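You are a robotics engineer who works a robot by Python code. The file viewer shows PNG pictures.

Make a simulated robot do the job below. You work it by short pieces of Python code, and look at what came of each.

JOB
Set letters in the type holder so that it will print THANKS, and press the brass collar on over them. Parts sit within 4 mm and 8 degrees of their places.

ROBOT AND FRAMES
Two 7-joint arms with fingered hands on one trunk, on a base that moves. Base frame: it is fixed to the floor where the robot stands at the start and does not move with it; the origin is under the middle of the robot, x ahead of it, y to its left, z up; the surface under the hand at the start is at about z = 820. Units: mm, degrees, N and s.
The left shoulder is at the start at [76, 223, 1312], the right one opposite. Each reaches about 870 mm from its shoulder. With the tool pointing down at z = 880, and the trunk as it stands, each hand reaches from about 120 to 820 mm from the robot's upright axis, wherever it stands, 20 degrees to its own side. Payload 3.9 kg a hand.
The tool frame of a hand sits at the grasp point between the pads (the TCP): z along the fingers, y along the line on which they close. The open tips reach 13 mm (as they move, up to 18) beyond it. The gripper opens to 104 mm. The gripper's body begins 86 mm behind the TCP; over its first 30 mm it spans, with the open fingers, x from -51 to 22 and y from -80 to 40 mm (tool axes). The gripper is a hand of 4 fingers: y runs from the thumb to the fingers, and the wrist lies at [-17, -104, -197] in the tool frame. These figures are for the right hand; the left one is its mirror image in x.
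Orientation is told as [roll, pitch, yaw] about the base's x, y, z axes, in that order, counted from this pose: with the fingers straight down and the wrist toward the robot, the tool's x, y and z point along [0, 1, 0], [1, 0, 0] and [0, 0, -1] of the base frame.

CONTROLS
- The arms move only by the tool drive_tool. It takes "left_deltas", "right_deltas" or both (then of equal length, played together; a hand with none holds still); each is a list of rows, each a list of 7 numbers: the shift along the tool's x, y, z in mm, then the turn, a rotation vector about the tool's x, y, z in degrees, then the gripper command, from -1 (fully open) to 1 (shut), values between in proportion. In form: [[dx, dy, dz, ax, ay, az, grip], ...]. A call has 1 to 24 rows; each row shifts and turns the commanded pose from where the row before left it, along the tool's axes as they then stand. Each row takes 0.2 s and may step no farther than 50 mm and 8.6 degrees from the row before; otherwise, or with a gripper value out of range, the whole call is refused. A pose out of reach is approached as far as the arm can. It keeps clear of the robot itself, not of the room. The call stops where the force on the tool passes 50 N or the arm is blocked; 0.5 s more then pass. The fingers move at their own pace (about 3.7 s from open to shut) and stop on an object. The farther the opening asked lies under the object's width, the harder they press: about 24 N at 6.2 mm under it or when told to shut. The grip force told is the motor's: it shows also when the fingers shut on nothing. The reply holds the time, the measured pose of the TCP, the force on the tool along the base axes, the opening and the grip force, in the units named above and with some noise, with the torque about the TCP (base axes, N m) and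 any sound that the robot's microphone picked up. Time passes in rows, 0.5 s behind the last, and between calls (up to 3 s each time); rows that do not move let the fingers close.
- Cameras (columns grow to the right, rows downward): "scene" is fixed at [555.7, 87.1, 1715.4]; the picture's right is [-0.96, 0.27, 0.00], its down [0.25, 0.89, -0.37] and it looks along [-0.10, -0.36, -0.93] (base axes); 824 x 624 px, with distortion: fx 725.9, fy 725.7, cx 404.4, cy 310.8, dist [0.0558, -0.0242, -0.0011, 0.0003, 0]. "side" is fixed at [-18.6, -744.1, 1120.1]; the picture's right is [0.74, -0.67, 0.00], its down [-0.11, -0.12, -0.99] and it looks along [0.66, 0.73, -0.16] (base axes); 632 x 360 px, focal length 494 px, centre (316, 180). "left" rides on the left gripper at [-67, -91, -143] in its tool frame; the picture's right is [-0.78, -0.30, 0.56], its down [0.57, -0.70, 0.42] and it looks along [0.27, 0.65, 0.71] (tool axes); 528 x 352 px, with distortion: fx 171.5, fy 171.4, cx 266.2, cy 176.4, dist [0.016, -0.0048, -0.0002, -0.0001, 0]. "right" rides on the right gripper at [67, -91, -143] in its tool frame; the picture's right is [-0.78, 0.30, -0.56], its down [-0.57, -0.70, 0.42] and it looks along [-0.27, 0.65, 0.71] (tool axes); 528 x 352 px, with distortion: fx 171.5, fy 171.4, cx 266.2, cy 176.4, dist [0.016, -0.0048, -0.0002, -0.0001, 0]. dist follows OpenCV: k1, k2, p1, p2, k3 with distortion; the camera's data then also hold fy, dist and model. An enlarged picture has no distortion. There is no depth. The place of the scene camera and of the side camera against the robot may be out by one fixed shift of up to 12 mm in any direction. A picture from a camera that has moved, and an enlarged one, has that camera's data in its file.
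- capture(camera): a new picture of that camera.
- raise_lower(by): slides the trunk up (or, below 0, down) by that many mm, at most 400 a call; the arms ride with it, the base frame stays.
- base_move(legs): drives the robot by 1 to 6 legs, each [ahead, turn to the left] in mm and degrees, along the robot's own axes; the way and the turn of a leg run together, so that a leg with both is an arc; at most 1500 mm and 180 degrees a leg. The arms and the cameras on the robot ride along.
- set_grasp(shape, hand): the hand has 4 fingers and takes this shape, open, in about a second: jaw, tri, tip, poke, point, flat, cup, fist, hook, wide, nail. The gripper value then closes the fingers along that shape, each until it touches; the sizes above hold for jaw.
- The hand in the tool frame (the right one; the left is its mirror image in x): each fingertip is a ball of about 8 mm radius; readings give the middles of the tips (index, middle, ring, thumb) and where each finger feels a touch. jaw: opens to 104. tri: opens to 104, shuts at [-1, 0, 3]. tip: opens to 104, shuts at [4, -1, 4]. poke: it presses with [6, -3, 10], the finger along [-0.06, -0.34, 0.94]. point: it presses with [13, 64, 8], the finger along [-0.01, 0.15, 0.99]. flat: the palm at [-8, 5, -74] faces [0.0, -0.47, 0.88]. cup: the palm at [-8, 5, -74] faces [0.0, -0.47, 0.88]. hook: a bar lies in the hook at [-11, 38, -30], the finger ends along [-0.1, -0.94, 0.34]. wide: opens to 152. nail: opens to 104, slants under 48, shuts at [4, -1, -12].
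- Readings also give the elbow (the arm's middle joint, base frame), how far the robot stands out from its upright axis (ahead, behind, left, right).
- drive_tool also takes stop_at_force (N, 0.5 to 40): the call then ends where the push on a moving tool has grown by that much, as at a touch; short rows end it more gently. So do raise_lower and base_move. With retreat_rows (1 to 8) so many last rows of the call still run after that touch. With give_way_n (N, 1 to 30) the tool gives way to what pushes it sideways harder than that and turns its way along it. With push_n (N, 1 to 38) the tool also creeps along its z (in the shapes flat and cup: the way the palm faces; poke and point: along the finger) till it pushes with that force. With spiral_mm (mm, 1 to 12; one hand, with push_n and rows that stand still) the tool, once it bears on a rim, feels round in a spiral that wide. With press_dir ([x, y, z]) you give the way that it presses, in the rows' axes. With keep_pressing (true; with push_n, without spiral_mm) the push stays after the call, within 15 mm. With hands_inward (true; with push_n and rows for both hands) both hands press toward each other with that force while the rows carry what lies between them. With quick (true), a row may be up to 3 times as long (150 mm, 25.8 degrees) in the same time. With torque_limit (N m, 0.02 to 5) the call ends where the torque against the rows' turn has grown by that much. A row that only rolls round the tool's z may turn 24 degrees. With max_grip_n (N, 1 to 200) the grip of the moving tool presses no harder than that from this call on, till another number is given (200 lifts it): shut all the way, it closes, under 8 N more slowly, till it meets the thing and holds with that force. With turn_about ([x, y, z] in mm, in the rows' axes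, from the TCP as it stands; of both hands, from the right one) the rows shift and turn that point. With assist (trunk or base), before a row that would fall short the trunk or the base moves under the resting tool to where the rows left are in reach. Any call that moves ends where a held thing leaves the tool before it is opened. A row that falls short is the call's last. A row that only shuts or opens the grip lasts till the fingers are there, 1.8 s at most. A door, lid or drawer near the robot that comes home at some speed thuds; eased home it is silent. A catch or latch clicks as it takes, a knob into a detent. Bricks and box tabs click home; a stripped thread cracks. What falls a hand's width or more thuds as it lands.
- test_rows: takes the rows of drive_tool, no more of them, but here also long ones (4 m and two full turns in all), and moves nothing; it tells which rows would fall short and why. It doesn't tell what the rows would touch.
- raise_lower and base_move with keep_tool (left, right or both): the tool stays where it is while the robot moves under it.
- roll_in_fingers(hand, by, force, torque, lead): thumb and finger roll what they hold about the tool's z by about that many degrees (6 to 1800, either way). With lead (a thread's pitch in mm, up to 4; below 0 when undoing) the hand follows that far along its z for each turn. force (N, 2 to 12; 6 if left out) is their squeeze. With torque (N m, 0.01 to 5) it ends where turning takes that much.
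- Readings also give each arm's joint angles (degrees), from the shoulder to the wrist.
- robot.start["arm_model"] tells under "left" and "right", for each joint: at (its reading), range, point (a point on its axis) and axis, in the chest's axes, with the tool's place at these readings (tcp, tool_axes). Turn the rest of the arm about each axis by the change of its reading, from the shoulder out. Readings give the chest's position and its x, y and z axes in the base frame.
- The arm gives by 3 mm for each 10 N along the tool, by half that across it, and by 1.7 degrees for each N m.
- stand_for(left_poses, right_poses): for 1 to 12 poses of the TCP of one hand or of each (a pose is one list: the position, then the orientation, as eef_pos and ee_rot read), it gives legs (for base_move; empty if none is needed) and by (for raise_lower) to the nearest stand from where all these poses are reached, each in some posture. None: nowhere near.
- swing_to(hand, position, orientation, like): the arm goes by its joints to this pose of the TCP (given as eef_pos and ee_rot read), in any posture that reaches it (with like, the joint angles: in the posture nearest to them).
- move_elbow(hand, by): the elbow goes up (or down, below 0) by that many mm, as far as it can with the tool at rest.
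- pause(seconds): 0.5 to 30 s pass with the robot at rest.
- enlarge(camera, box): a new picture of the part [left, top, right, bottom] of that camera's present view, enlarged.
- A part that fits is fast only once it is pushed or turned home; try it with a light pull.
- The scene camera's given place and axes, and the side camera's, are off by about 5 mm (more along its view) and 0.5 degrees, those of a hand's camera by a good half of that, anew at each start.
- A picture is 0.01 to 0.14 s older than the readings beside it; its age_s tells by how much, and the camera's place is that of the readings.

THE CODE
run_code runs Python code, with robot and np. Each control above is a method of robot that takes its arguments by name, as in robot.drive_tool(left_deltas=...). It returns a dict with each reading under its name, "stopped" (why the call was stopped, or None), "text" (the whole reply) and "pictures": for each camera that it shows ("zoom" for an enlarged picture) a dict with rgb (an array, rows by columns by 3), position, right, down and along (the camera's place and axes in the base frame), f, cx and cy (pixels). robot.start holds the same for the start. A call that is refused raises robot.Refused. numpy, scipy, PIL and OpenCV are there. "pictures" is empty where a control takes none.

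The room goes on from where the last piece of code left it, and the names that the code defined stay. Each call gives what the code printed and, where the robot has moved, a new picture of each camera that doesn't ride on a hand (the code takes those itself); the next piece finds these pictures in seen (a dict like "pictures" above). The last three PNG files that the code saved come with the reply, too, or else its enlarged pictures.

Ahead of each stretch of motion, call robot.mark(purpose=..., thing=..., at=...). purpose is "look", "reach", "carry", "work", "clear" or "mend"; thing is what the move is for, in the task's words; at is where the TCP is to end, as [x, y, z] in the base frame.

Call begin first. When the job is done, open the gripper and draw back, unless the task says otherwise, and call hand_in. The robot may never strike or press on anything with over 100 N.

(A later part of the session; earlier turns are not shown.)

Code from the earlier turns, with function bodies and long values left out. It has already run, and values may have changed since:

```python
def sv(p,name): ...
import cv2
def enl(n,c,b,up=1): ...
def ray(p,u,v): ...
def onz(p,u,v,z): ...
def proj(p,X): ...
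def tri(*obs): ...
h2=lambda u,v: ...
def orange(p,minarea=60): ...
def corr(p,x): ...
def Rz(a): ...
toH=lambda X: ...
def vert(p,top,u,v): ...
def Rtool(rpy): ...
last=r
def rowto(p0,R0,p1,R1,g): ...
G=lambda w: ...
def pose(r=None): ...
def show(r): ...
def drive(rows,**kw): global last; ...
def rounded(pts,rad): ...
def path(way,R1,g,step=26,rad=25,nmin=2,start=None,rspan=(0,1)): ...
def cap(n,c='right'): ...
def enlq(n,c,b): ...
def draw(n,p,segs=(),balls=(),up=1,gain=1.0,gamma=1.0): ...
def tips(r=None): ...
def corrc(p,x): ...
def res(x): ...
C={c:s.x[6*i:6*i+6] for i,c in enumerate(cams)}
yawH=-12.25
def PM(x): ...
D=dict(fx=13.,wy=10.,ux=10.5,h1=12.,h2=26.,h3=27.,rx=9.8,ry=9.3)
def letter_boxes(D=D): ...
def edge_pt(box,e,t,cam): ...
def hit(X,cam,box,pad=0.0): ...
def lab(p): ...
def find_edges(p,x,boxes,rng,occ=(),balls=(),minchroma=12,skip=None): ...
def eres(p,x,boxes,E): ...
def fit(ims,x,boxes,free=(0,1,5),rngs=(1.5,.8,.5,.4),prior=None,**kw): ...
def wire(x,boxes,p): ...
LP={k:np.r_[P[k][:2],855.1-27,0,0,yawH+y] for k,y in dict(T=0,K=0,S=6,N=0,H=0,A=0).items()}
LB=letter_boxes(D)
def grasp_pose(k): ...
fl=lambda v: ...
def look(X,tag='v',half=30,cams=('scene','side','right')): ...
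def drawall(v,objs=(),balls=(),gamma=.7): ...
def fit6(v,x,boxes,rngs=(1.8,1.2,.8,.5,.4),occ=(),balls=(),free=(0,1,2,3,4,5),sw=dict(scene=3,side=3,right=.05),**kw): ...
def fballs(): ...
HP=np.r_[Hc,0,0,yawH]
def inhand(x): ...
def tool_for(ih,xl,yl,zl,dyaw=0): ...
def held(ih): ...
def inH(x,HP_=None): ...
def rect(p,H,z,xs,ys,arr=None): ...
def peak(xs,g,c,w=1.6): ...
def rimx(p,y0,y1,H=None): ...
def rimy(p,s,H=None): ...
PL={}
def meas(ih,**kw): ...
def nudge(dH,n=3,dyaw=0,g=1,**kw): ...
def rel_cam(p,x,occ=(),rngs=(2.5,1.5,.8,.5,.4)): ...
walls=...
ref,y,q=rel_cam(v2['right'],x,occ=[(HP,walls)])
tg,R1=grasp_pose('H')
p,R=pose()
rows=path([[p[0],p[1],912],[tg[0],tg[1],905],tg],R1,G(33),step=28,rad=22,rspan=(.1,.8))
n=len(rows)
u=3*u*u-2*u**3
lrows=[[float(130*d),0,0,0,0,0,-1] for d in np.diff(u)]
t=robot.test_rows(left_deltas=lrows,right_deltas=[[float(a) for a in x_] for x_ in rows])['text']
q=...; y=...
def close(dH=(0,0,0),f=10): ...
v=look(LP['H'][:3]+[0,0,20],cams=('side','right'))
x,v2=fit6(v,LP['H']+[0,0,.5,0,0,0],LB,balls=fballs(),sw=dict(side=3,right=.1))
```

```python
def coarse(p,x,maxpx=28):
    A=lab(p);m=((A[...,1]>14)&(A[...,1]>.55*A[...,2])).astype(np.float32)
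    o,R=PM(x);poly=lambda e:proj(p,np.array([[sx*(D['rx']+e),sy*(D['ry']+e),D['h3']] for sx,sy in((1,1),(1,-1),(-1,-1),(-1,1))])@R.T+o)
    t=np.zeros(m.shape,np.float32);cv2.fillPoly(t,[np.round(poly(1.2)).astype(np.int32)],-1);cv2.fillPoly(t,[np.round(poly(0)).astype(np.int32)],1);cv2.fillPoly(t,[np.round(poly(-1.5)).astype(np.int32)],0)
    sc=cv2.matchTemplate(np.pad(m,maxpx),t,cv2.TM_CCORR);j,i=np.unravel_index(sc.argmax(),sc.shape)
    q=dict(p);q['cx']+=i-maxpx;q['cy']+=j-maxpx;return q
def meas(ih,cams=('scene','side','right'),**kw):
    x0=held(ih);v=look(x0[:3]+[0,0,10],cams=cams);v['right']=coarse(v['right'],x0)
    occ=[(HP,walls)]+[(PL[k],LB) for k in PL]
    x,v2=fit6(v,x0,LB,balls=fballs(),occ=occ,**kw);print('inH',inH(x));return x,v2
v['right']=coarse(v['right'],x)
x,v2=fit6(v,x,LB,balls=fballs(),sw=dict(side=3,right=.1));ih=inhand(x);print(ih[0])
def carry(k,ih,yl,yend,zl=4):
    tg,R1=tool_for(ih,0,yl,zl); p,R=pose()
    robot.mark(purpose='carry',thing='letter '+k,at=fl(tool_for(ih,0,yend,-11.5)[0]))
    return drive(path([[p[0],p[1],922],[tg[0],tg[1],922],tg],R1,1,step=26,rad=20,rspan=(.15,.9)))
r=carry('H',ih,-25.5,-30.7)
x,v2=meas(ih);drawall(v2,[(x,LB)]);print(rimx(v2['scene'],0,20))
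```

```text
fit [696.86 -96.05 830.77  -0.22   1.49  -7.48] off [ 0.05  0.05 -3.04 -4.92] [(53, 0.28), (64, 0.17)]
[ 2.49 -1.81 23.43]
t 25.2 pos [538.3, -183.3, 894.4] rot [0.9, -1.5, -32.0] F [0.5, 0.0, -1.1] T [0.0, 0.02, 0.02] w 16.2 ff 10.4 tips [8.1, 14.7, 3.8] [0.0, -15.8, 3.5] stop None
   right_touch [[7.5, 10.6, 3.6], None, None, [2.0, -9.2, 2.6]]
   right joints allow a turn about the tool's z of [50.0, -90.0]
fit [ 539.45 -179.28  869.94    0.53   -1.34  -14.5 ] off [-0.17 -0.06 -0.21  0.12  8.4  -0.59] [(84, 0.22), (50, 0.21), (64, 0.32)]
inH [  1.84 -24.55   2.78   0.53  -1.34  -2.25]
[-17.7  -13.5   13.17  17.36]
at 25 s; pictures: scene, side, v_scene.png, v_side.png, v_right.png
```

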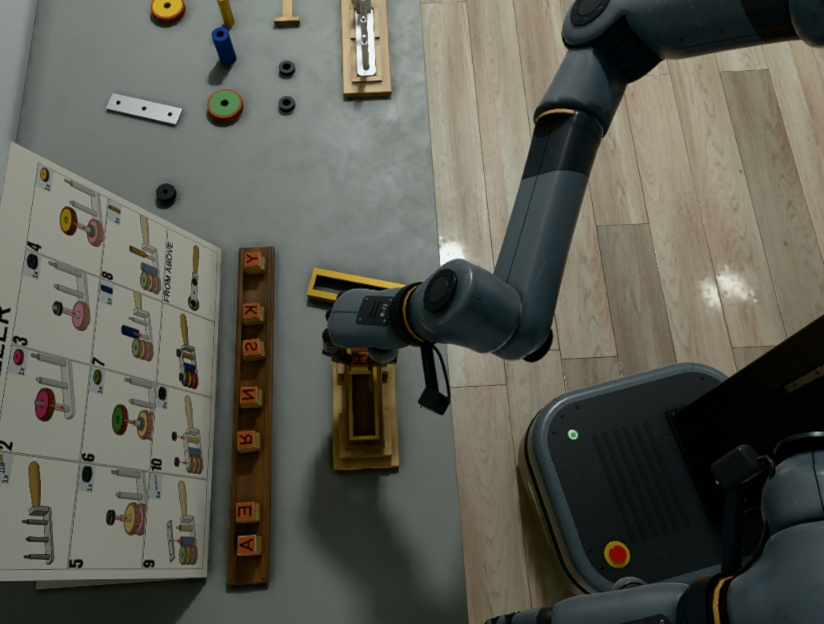

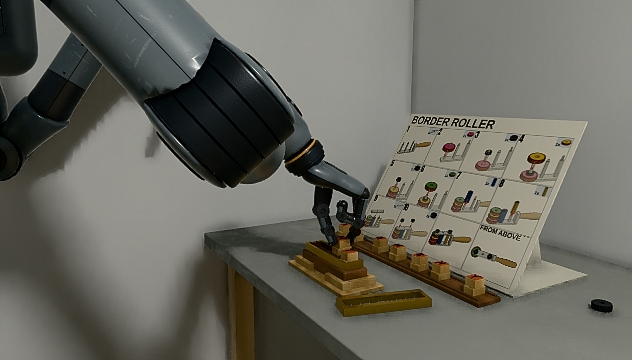

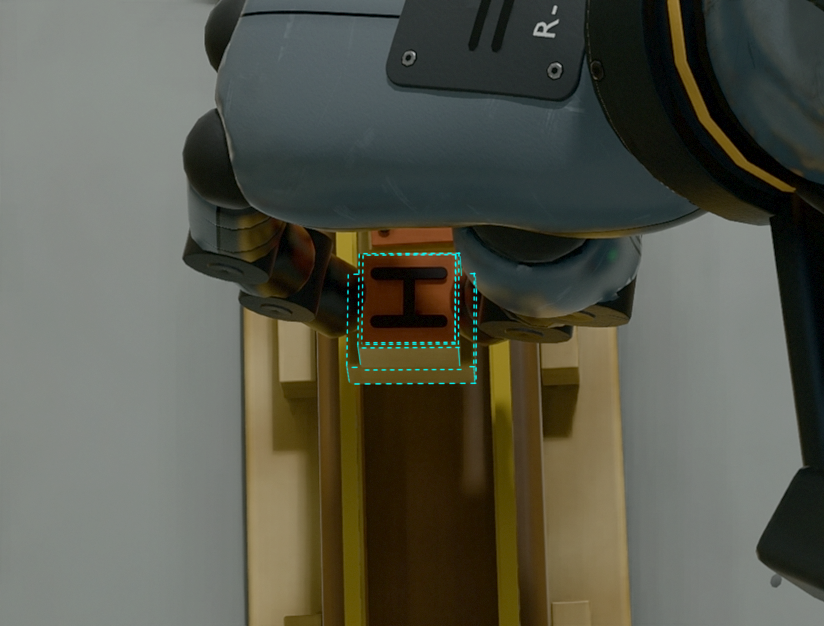

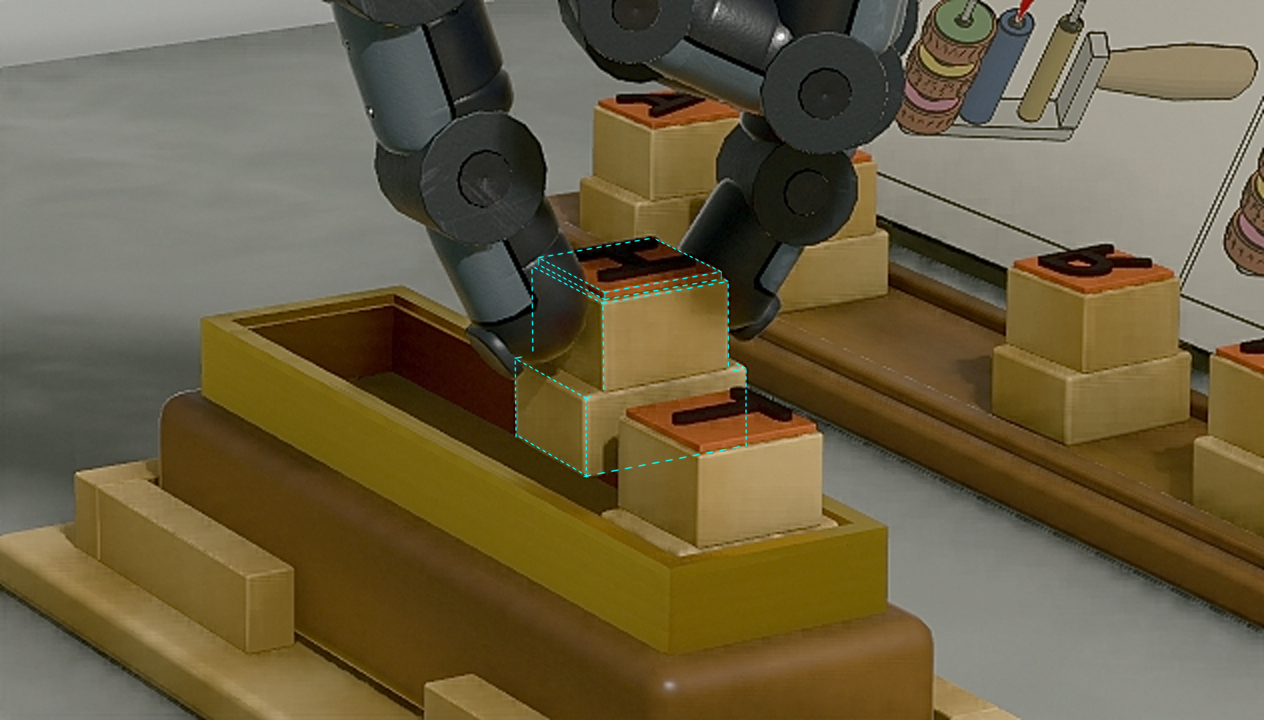

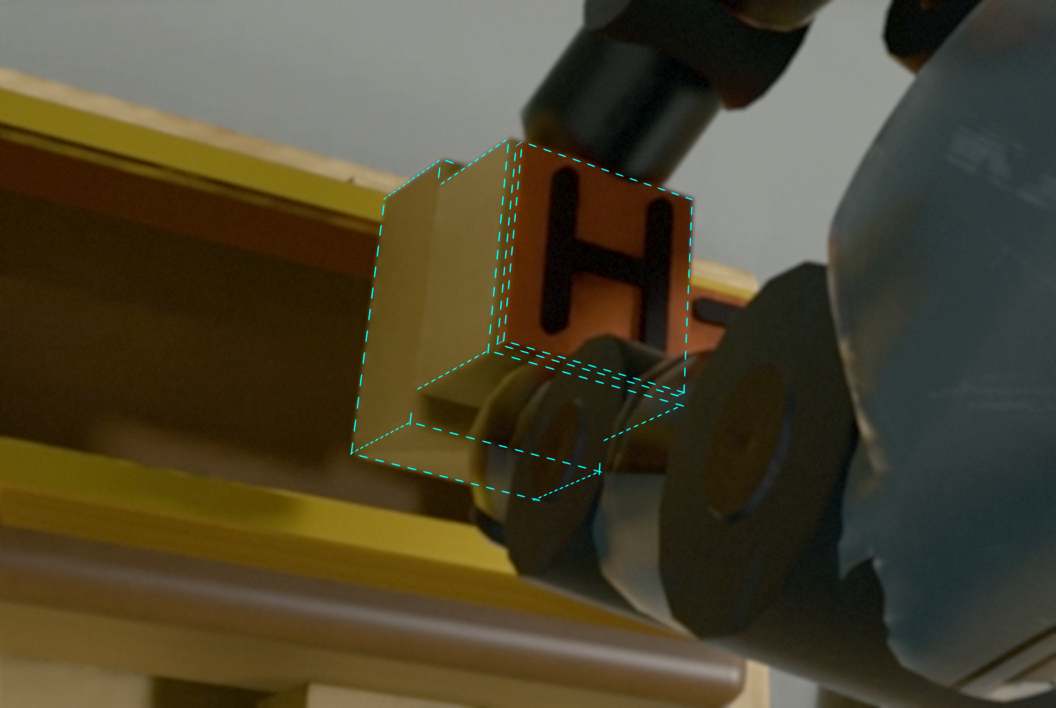

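```python
HP[:3]+=Rz(yawH)@[-.12,0,0]
def lower(x,yl,tries=2):
    for i in range(tries+1):
        ih=inhand(x);e=inH(x)
        if abs(e[0])<.55 and abs(e[5])<1.3 and abs(e[4])<1.5 and e[2]<4.5: break
        if i==tries: return x,None
        tg,R1=tool_for(ih,0,yl,1.0);drive(path([tg],R1,1),stop_at_force=4);x,v2=meas(ih)
    tg0,R1=tool_for(ih,0,yl,min(e[2],.3));tg,R1=tool_for(ih,0,yl-1,-9)
    drive([rowto(*pose(),tg0,R1,1)]+path([tg],R1,1,step=3.5,start=(tg0,R1)),stop_at_force=4)
    return meas(ih)
x,v2=lower(x,-26.5);e=inH(x)
if v2 and e[2]<-6:
    ih=inhand(x);nudge([-e[0],-31.0-e[1],-10.9-e[2]],n=4,dyaw=-e[5]*.8,stop_at_force=2.5);x,v2=meas(ih)
    y,_=fit6({c:v2[c] for c in('scene','side')},PL['T'],LB,occ=[(HP,walls),(x,LB)],free=(0,1,2,5),rngs=(1,.6,.4));print('T',inH(y))
if v2: drawall(v2,[(x,LB)])
```

```text
t 25.9 pos [535.4, -184.6, 893.1] rot [-0.1, -0.4, -30.0] F [0.4, 1.0, -0.5] T [0.0, 0.0, 0.01] w 16.4 ff 10.5 tips [8.1, 14.7, 3.8] [0.0, -15.8, 3.5] stop None
   right_touch [[7.5, 10.2, 4.1], None, None, [1.8, -8.2, 2.6]]
   right joints allow a turn about the tool's z of [70.0, -80.0]
fit [ 537.42 -180.76  868.16   -0.02    0.31  -13.32] off [-0.15 -0.06 -0.17  0.11  3.88  8.2 ] [(89, 0.24), (49, 0.19), (66, 0.22)]
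inH [  0.29 -26.43   1.01  -0.02   0.31  -1.07]
t 27.5 pos [535.2, -185.0, 882.5] rot [-0.1, -0.4, -29.2] F [-0.3, 0.4, -0.3] T [0.04, -0.02, -0.01] w 16.4 ff 9.8 tips [8.1, 14.7, 3.8] [0.0, -15.8, 3.5] stop None
   right_touch [[7.2, 9.8, 3.9], None, None, [1.9, -9.2, 2.7]]
   right joints allow a turn about the tool's z of [60.0, -80.0]
fit [ 536.87 -181.81  858.23   -0.13   -0.18  -12.43] off [-0.05 -0.03 -0.05  0.05 -3.46 -3.07] [(70, 0.3), (20, 0.16), (51, 0.26)]
inH [ -0.03 -27.57  -8.92  -0.13  -0.18  -0.18]
t 28.5 pos [534.0, -187.0, 880.7] rot [-0.1, -0.4, -29.2] F [-0.1, 0.9, -0.2] T [0.0, -0.01, -0.02] w 16.4 ff 10.2 tips [8.1, 14.7, 3.8] [0.0, -15.8, 3.5] stop None
   right_touch [[6.7, 9.6, 3.7], None, None, [1.7, -9.6, 3.1]]
   right joints allow a turn about the tool's z of [60.0, -80.0]
fit [ 536.17 -184.08  856.45   -0.17    0.34  -12.74] off [-0.08 -0.04 -0.09  0.07  0.37  2.37] [(67, 0.29), (20, 0.22), (52, 0.23)]
inH [ -0.23 -29.93 -10.71  -0.17   0.34  -0.49]
fit [ 531.98 -203.83  855.47    0.52   -0.03  -12.59] off [-0.05 -0.03 -0.08  0.02] [(18, 0.41), (46, 0.26)]
T [ -0.12 -50.12 -11.69   0.52  -0.03  -0.34]
at 29 s; pictures: scene, side, v_scene.png, v_side.png, v_right.png
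```

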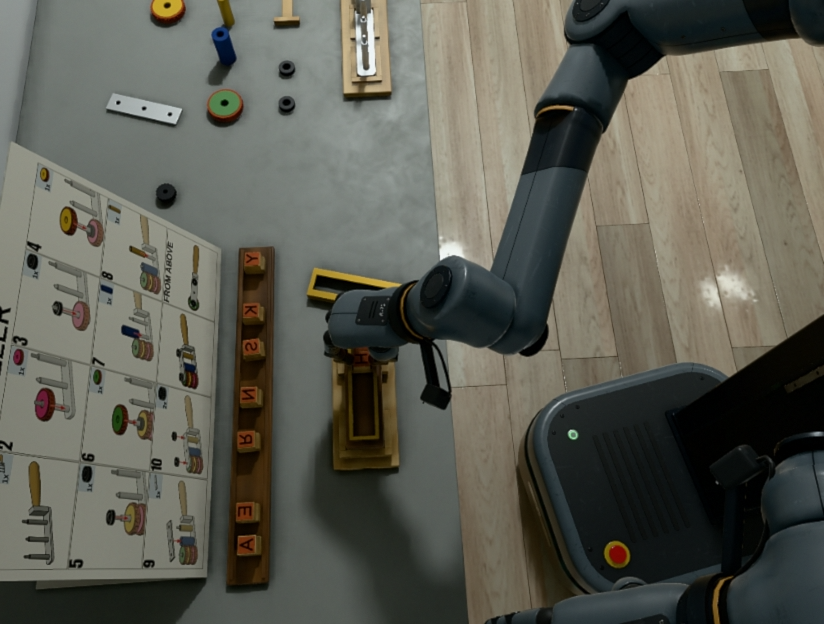

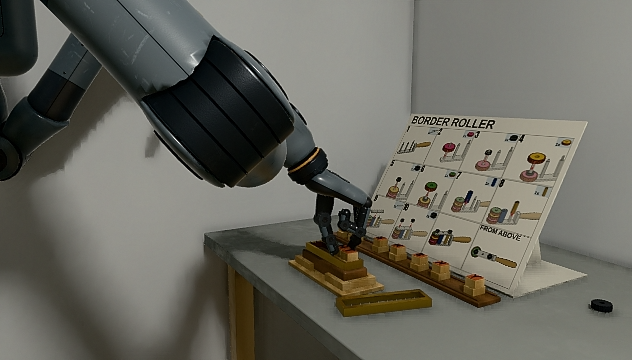

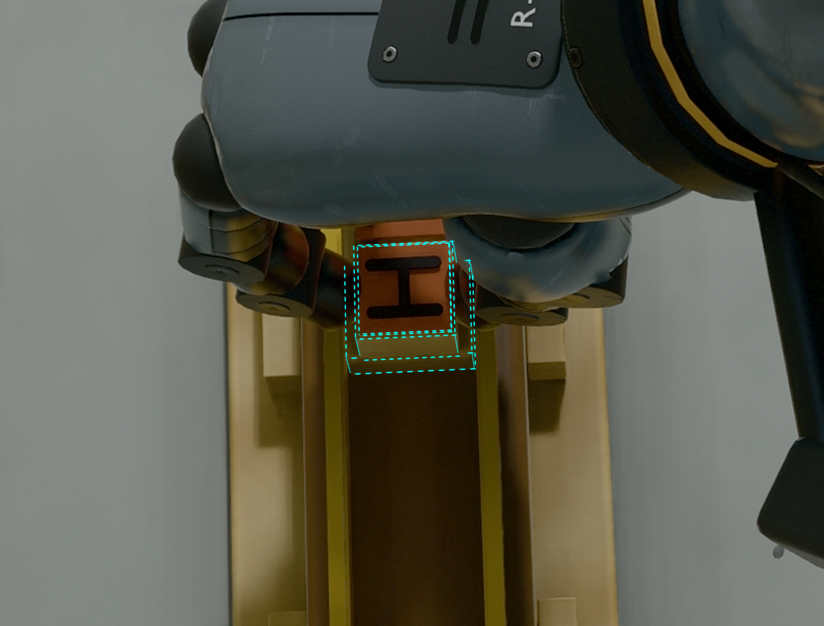

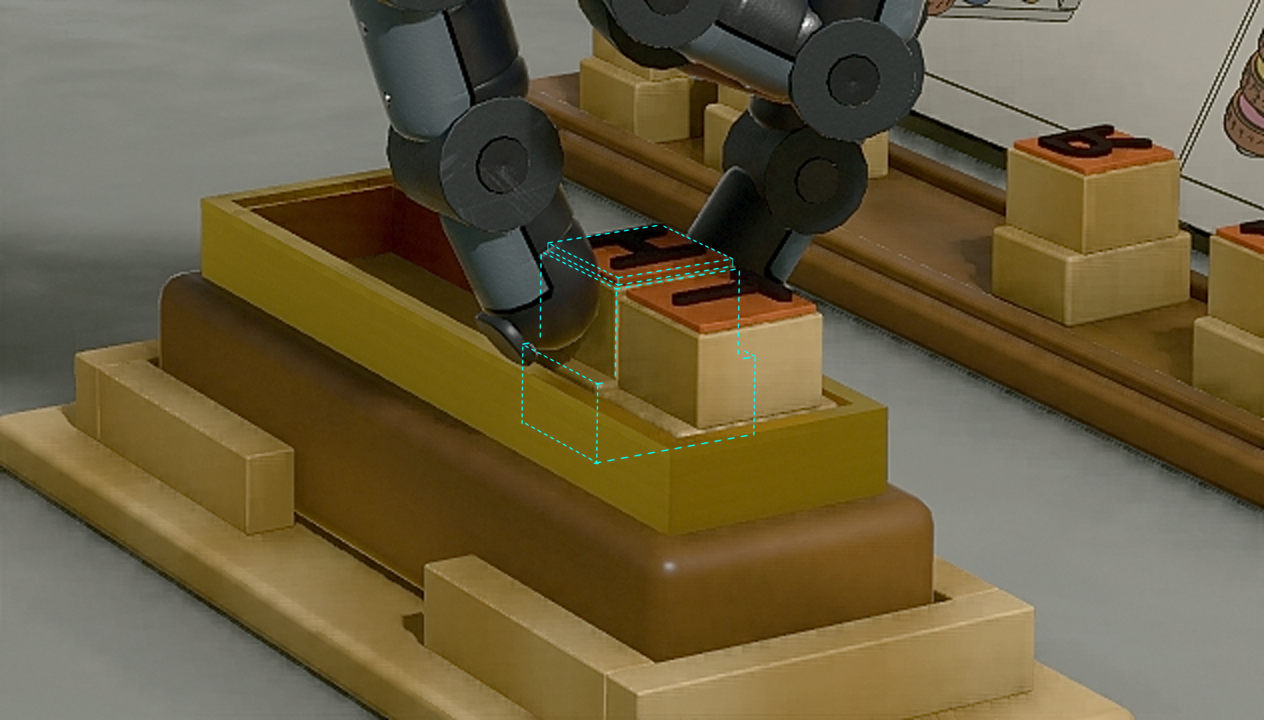

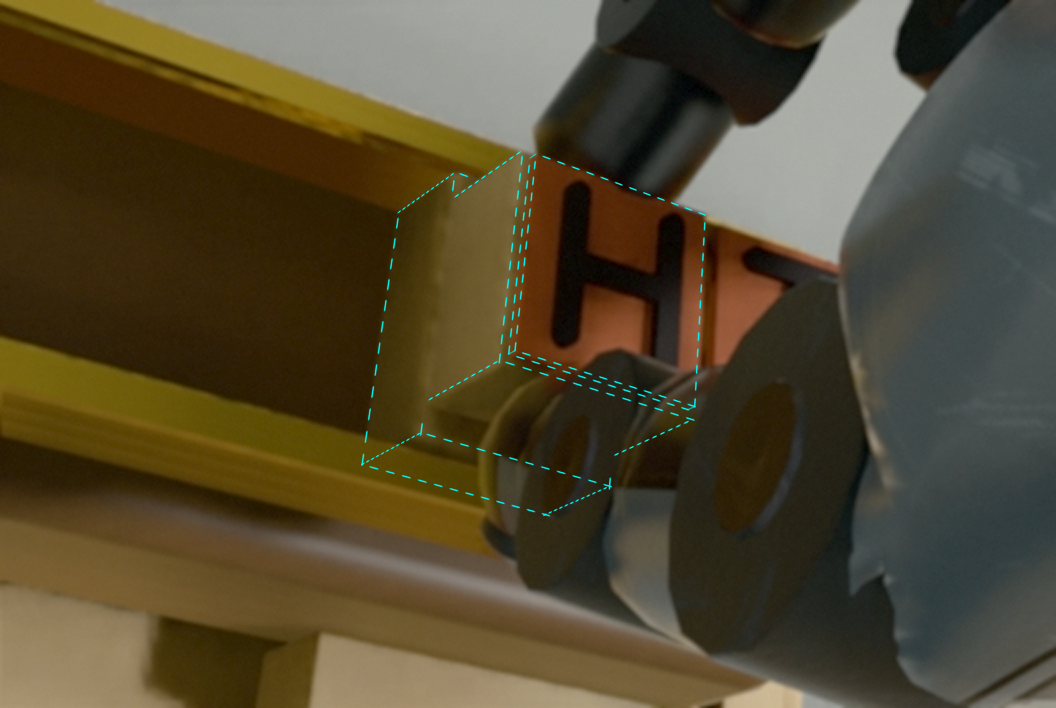

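```python
def release(k,x):
    p,R=pose();robot.mark(purpose='clear',thing='letter '+k,at=fl(p+[0,0,25]))
    drive([[0,0,0,0,0,0,G(33)]])
    y=x.copy();y[2]=HP[2]-11.7;y,v2=meas(inhand(y));PL[k]=y;return v2
def reach(k):
    tg,R1=grasp_pose(k);p,R=pose()
    rows=path([[p[0],p[1],912],[tg[0],tg[1],905],tg],R1,G(33),step=28,rad=20,rspan=(.1,.8))
    t=robot.test_rows(right_deltas=[[float(a) for a in x_] for x_ in rows])['text']
    assert t.startswith('every'),t
    robot.mark(purpose='reach',thing='letter '+k,at=fl(tg))
    drive(rows)
    v=look(LP[k][:3]+[0,0,20],cams=('side','right'))
    p=v['right'];q=coarse(p,LP[k]);M=np.array([p[a] for a in('right','down','along')])
    x0=LP[k].copy();x0[:3]+=M.T@np.array([q['cx']-p['cx'],q['cy']-p['cy'],0])*((x0[:3]+[0,0,25]-p['position'])@p['along'])/p['f']
    c,y,qq=rel_cam(p,x0,occ=[(LP[j],LB) for j in LP if j!=k and j not in PL],rngs=(1.5,.8,.5,.4));d=Rz(-yawH)@M.T@(c-ref);print(tg,qq,'letter vs ref',d)
    drawall({'side':v['side']},[(LP[k],LB)],[(t,7.6) for t in tips()]);drawall({'right':p},[(y,LB)]);return d
SK=13.;MID=np.array([4.3,-1.2,2.6])
release('H',x);d=reach('A')
```

```text
t 29.9 pos [534.0, -187.1, 880.8] rot [-0.1, -0.4, -29.2] F [-0.5, 0.1, 0.1] T [0.01, 0.01, -0.02] w 33.5 ff 0.0 tips [9.2, 23.1, 3.9] [-0.5, -25.2, 2.4] stop None
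   left_mean force [0.02, 0.25, 0.04]
   right_mean force [0.01, -0.07, 0.09]
   right joints allow a turn about the tool's z of [60.0, -80.0]
fit [ 536.61 -183.68  855.53    0.2    -0.25  -13.85] off [-0.24 -0.12 -0.31  0.12  2.48  0.16] [(91, 0.45), (28, 0.15), (72, 0.24)]
inH [  0.12 -29.45 -11.63   0.2   -0.25  -1.6 ]
t 33.8 pos [713.2, -18.6, 853.5] rot [0.1, 0.0, -25.3] F [-0.2, -0.2, -0.2] T [0.02, -0.02, 0.0] w 33.7 ff 0.2 tips [9.2, 23.1, 3.9] [-0.5, -25.2, 2.4] stop None
   right joints allow a turn about the tool's z of [0.0, -60.0]
[713.22 -17.85 853.47] [(75, 0.2)] letter vs ref [-0.69 -0.63  1.1 ]
at 34 s; pictures: scene, side, v_side.png, v_right.png
```

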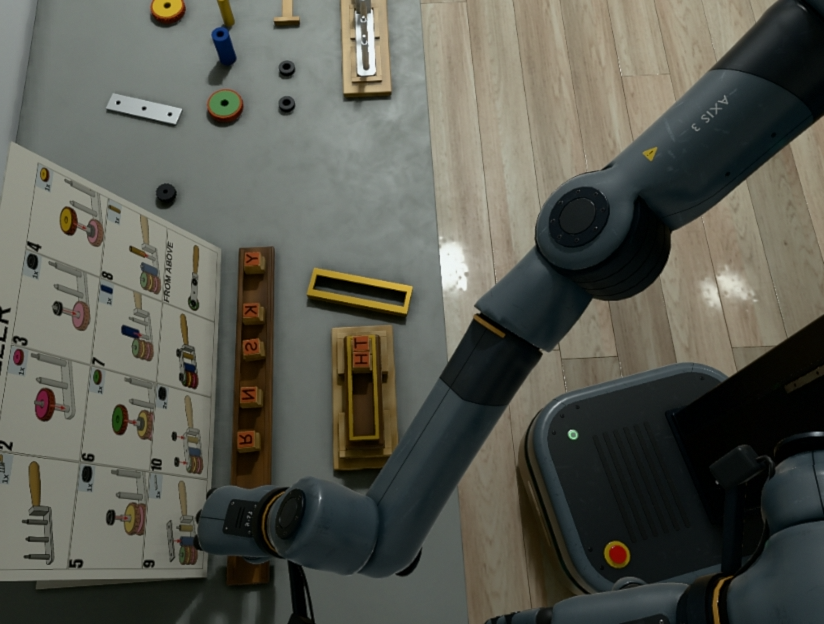

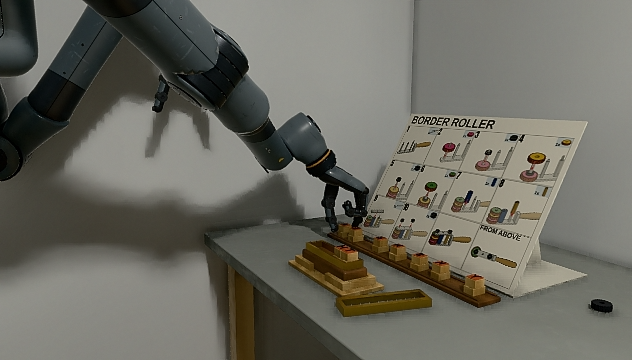

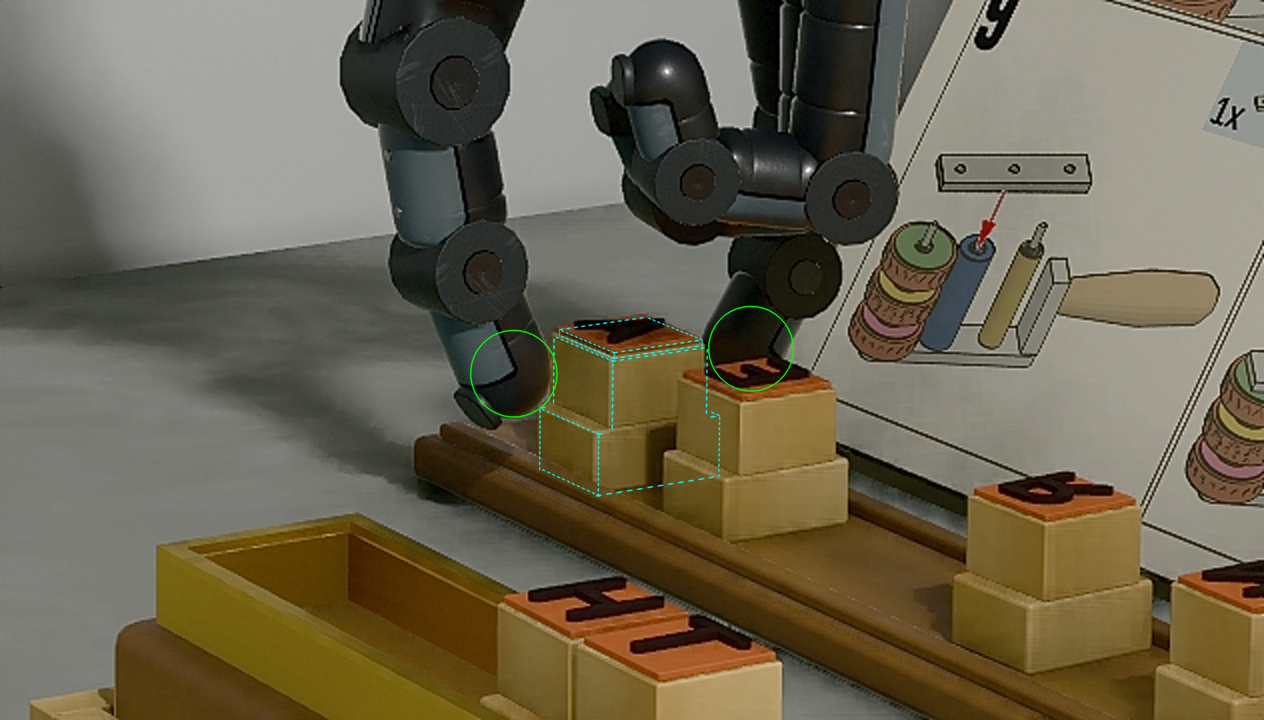

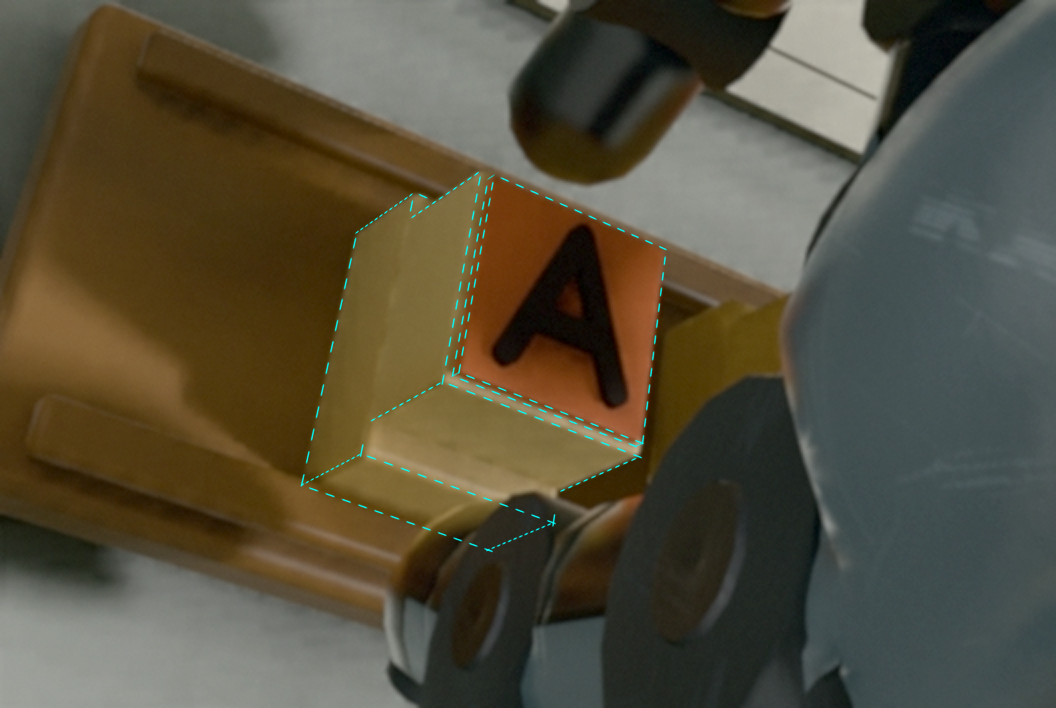

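```python
def grab(k,dH):
    close(dH)
    v=look(LP[k][:3]+[0,0,20],cams=('side','right'));x0=LP[k]+[-1,-.3,.9,0,1,5];v['right']=coarse(v['right'],x0)
    x,v2=fit6(v,x0,LB,balls=fballs(),sw=dict(side=3,right=.1));print(inhand(x)[0],x-LP[k])
    assert last['right_finger_force']>6 and 12<last['right_width']<22
    return inhand(x+[1.3,0,-.8,0,-1.1,-2.0])
ih=grab('A',[0,.3,1.0])
r=carry('A',ih,-5.5,-10.7,zl=3.5)
x,v2=meas(ih);drawall(v2,[(x,LB)]);print(rimx(v2['scene'],20,40))
```

```text
t 35.6 pos [711.9, -17.3, 854.1] rot [0.1, 0.0, -25.3] F [2.2, -0.5, -0.3] T [0.0, -0.02, -0.03] w 15.2 ff 10.0 tips [8.2, 14.3, 4.3] [-0.9, -17.3, 1.9] stop None
   right_touch [[6.7, 8.8, 4.9], None, None, [1.0, -10.9, 2.4]]
   right joints allow a turn about the tool's z of [0.0, -60.0]
fit [714.76 -12.32 831.2    2.11  -3.84 -10.3 ] off [ 0.01  0.01  2.59 -0.26] [(46, 0.15), (82, 0.22)]
[ 5.69  0.46 22.91] [ 0.76  1.14  1.62  2.11 -3.84  2.35]
t 39.7 pos [539.2, -165.5, 895.2] rot [-3.1, 4.2, -25.3] F [0.1, 0.3, 0.0] T [0.0, -0.02, -0.01] w 16.0 ff 10.2 tips [7.7, 12.7, 4.0] [-0.8, -17.2, 3.4] stop None
   right_touch [[6.7, 7.8, 4.3], None, None, [1.2, -10.8, 2.0]]
   right joints allow a turn about the tool's z of [50.0, -240.0]
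fit [ 538.71 -161.3   871.5    -1.05    1.07  -10.23] off [ -0.19  -0.09  -0.28   0.1    1.06 -10.02] [(71, 0.2), (58, 0.33), (73, 0.27)]
inH [-2.57 -7.13  4.35 -1.05  1.07  2.02]
[-17.53 -13.35  13.32  17.52]
at 40 s; pictures: scene, side, v_scene.png, v_side.png, v_right.png
```

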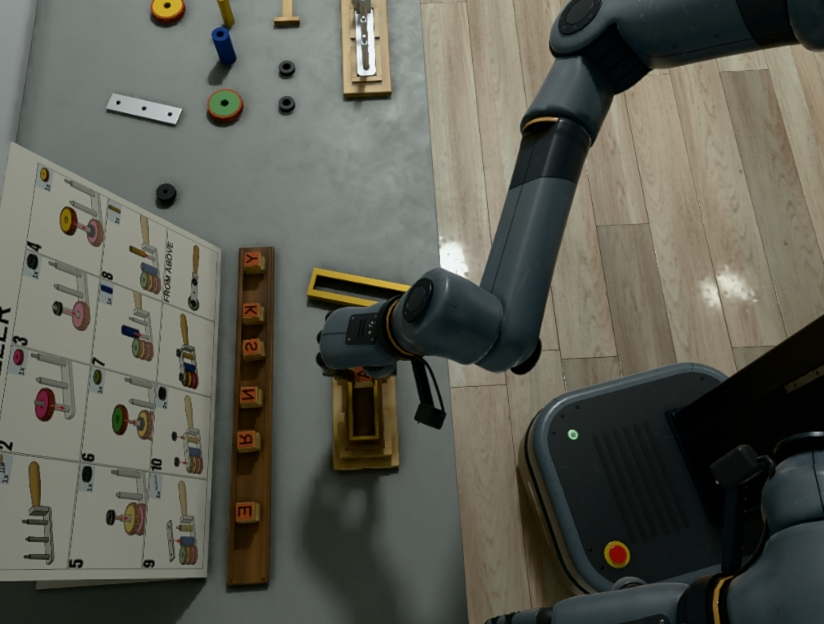

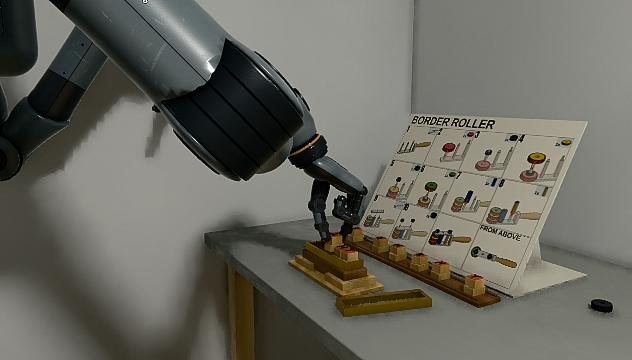

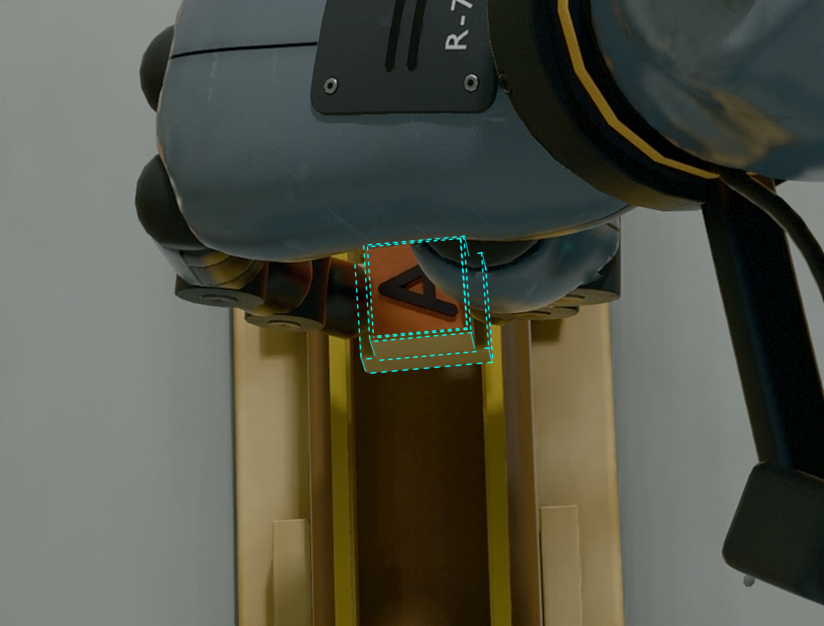

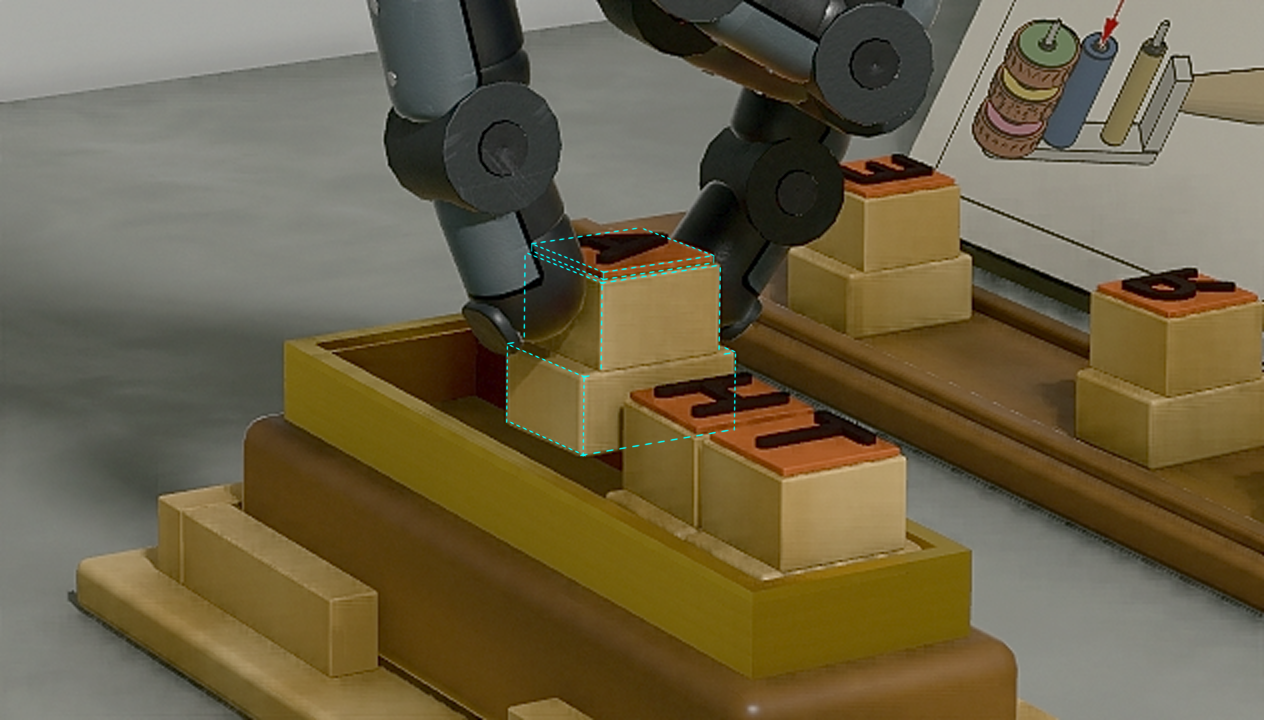

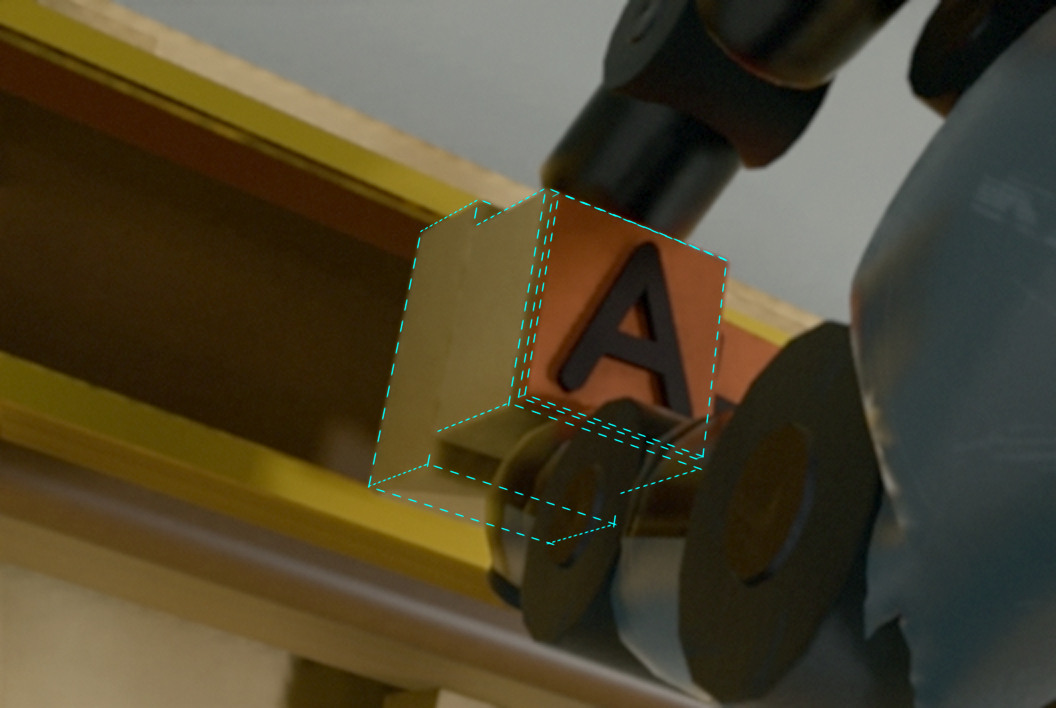

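```python
def rowpos(v2,x):
    for k in PL:
        y,_=fit6({c:v2[c] for c in('side',)},PL[k],LB,occ=[(HP,walls),(x,LB)]+[(PL[j],LB) for j in PL if j!=k],free=(1,),rngs=(1,.6,.4));print(k,inH(y))
def seat(x,yl,yend,zend=-10.9):
    x,v2=lower(x,yl);e=inH(x)
    if v2 and e[2]<-6:
        ih=inhand(x);nudge([-e[0],yend-e[1],zend-e[2]],n=5,dyaw=-e[5]*.8,stop_at_force=2.5);x,v2=meas(ih)
    if v2: drawall(v2,[(x,LB)])
    return x,v2
x,v2=seat(x,-6.8,-11.6)
```

```text
t 40.6 pos [542.4, -167.1, 891.9] rot [-2.1, 3.5, -27.3] F [-0.3, 0.6, -0.4] T [-0.02, -0.01, -0.01] w 16.0 ff 9.5 tips [7.7, 12.7, 4.0] [-0.8, -17.2, 3.4] stop None
   right_touch [[7.0, 8.6, 4.5], None, None, [0.5, -10.9, 2.5]]
   right joints allow a turn about the tool's z of [50.0, -250.0]
fit [ 540.95 -161.99  867.67   -0.42    0.86  -12.69] off [-0.24 -0.11 -0.33  0.13  6.26 -7.13] [(75, 0.24), (51, 0.41), (67, 0.23)]
inH [-0.24 -7.33  0.52 -0.42  0.86 -0.44]
t 42.0 pos [541.8, -166.1, 883.6] rot [-1.1, 2.6, -26.8] F [0.8, 0.2, -0.3] T [-0.01, 0.01, -0.01] w 16.1 ff 10.4 tips [7.7, 12.7, 4.0] [-0.8, -17.2, 3.4] stop None
   right_touch [[7.3, 7.9, 4.1], None, None, [0.8, -11.1, 1.8]]
   right joints allow a turn about the tool's z of [70.0, -250.0]
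fit [ 541.98 -162.01  859.02    0.32   -0.8   -12.52] off [-0.01 -0.01  0.01  0.03 -2.69  3.19] [(68, 0.2), (27, 0.17), (67, 0.16)]
inH [ 0.77 -7.14 -8.14  0.32 -0.8  -0.27]
t 43.2 pos [540.8, -170.7, 879.6] rot [-1.1, 2.6, -26.8] F [0.8, 1.3, 0.4] T [-0.01, -0.01, 0.0] w 16.1 ff 9.9 tips [7.7, 12.7, 4.0] [-0.8, -17.2, 3.4] stop None
   right_touch [[7.5, 8.3, 3.4], None, None, [0.9, -10.9, 2.6]]
   right joints allow a turn about the tool's z of [60.0, -250.0]
fit [ 540.5  -165.66  856.29    0.42   -0.74  -12.53] off [-0.06 -0.03 -0.06  0.05  2.71 -0.66] [(49, 0.21), (14, 0.28), (71, 0.16)]
inH [  0.1  -11.01 -10.87   0.42  -0.74  -0.28]
at 43 s; pictures: scene, side, v_scene.png, v_side.png, v_right.png
```

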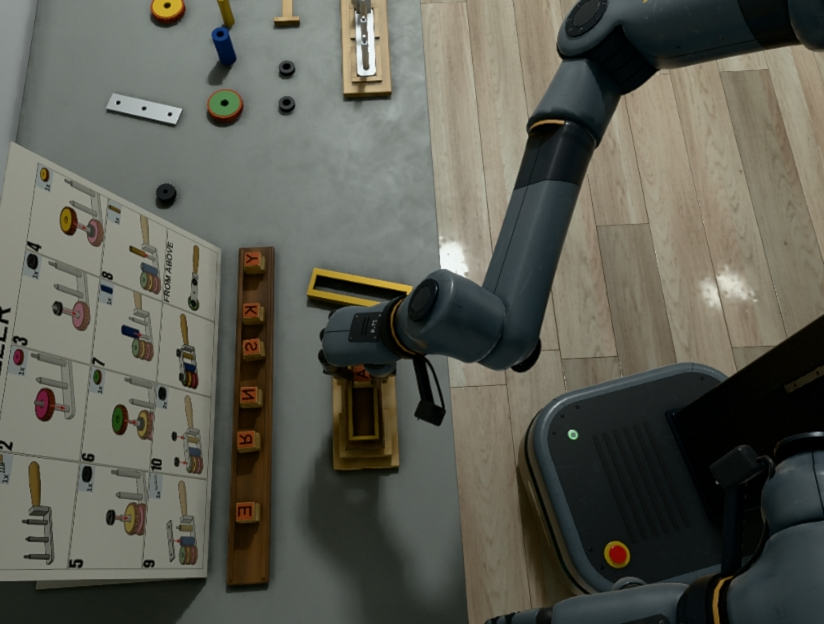

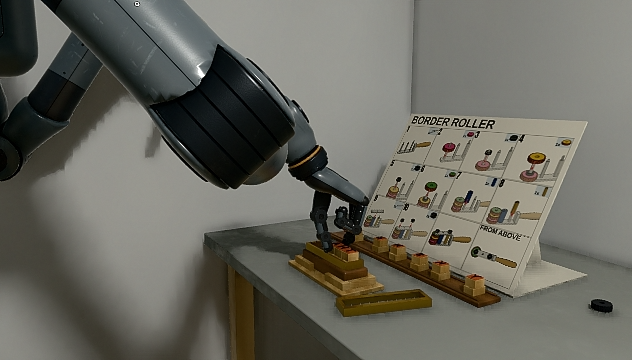

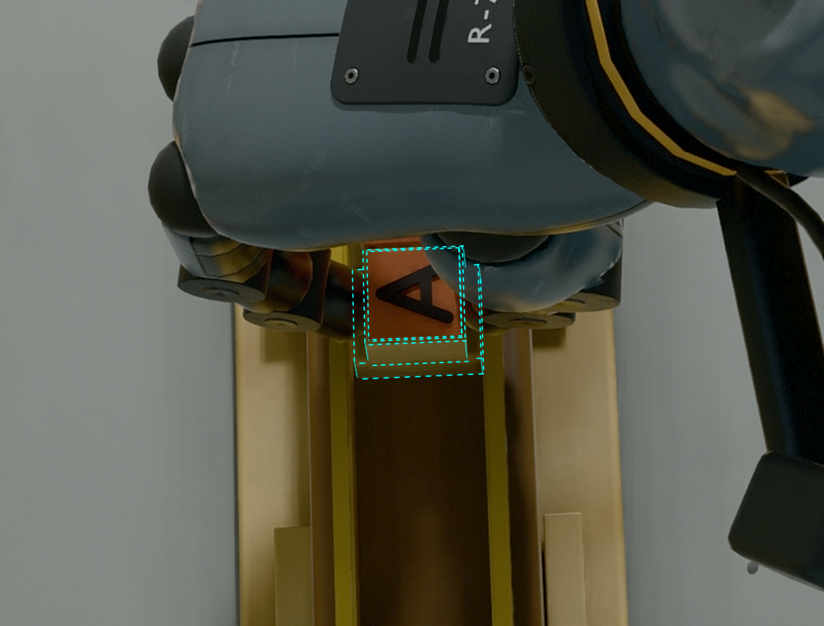

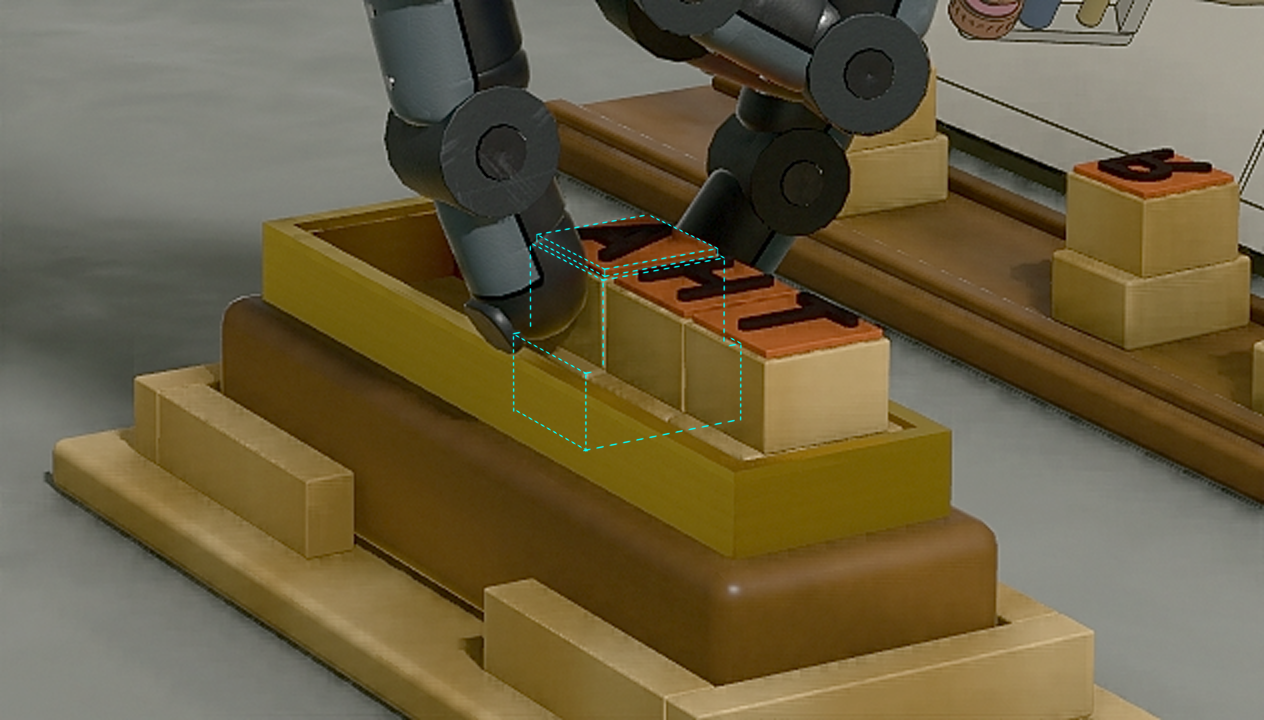

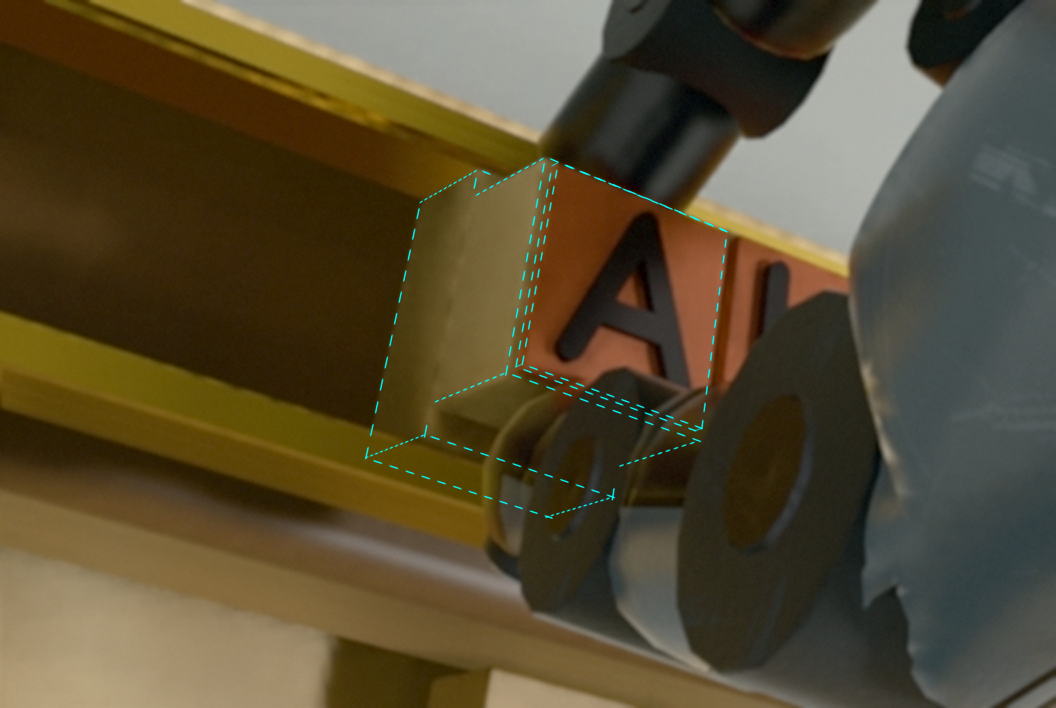

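```python
release('A',x);GH=21.8;d=reach('N')
def holder_check():
    out=[]
    for n,b in(('g2',[300,315,437,419]),('h2_',[300,380,437,484])): out.append(corr(enlq(n,'scene',b),C['scene']))
    return out
g2,h2_=holder_check();draw('g2',g2,gamma=.7)
```

```text
t 44.7 pos [540.8, -171.0, 879.7] rot [-1.1, 2.6, -26.8] F [0.6, -0.3, -0.4] T [-0.1, 0.0, 0.02] w 33.1 ff 0.0 tips [9.8, 22.7, 4.4] [0.5, -24.9, 2.8] stop None
   left_mean force [0.06, -0.01, -0.04]
   right_mean force [0.06, 0.27, -0.18]
   right joints allow a turn about the tool's z of [60.0, -250.0]
fit [ 540.61 -165.61  855.48    0.27   -0.18  -12.14] off [-0.05 -0.03 -0.09  0.02  1.66  1.  ] [(48, 0.21), (30, 0.18), (53, 0.13)]
inH [  0.19 -10.94 -11.67   0.27  -0.18   0.11]
t 47.6 pos [677.8, -188.3, 853.3] rot [0.2, 0.1, -25.4] F [0.2, 0.0, -1.0] T [0.02, -0.01, -0.04] w 33.1 ff 0.0 tips [9.8, 22.7, 4.4] [0.5, -24.9, 2.8] stop None
   right joints allow a turn about the tool's z of [50.0, -60.0]
[ 679.11 -188.71  853.97] [(80, 0.25)] letter vs ref [-0.31 -1.85 -0.44]
at 48 s; pictures: scene, side, v_side.png, v_right.png, g2.png
```

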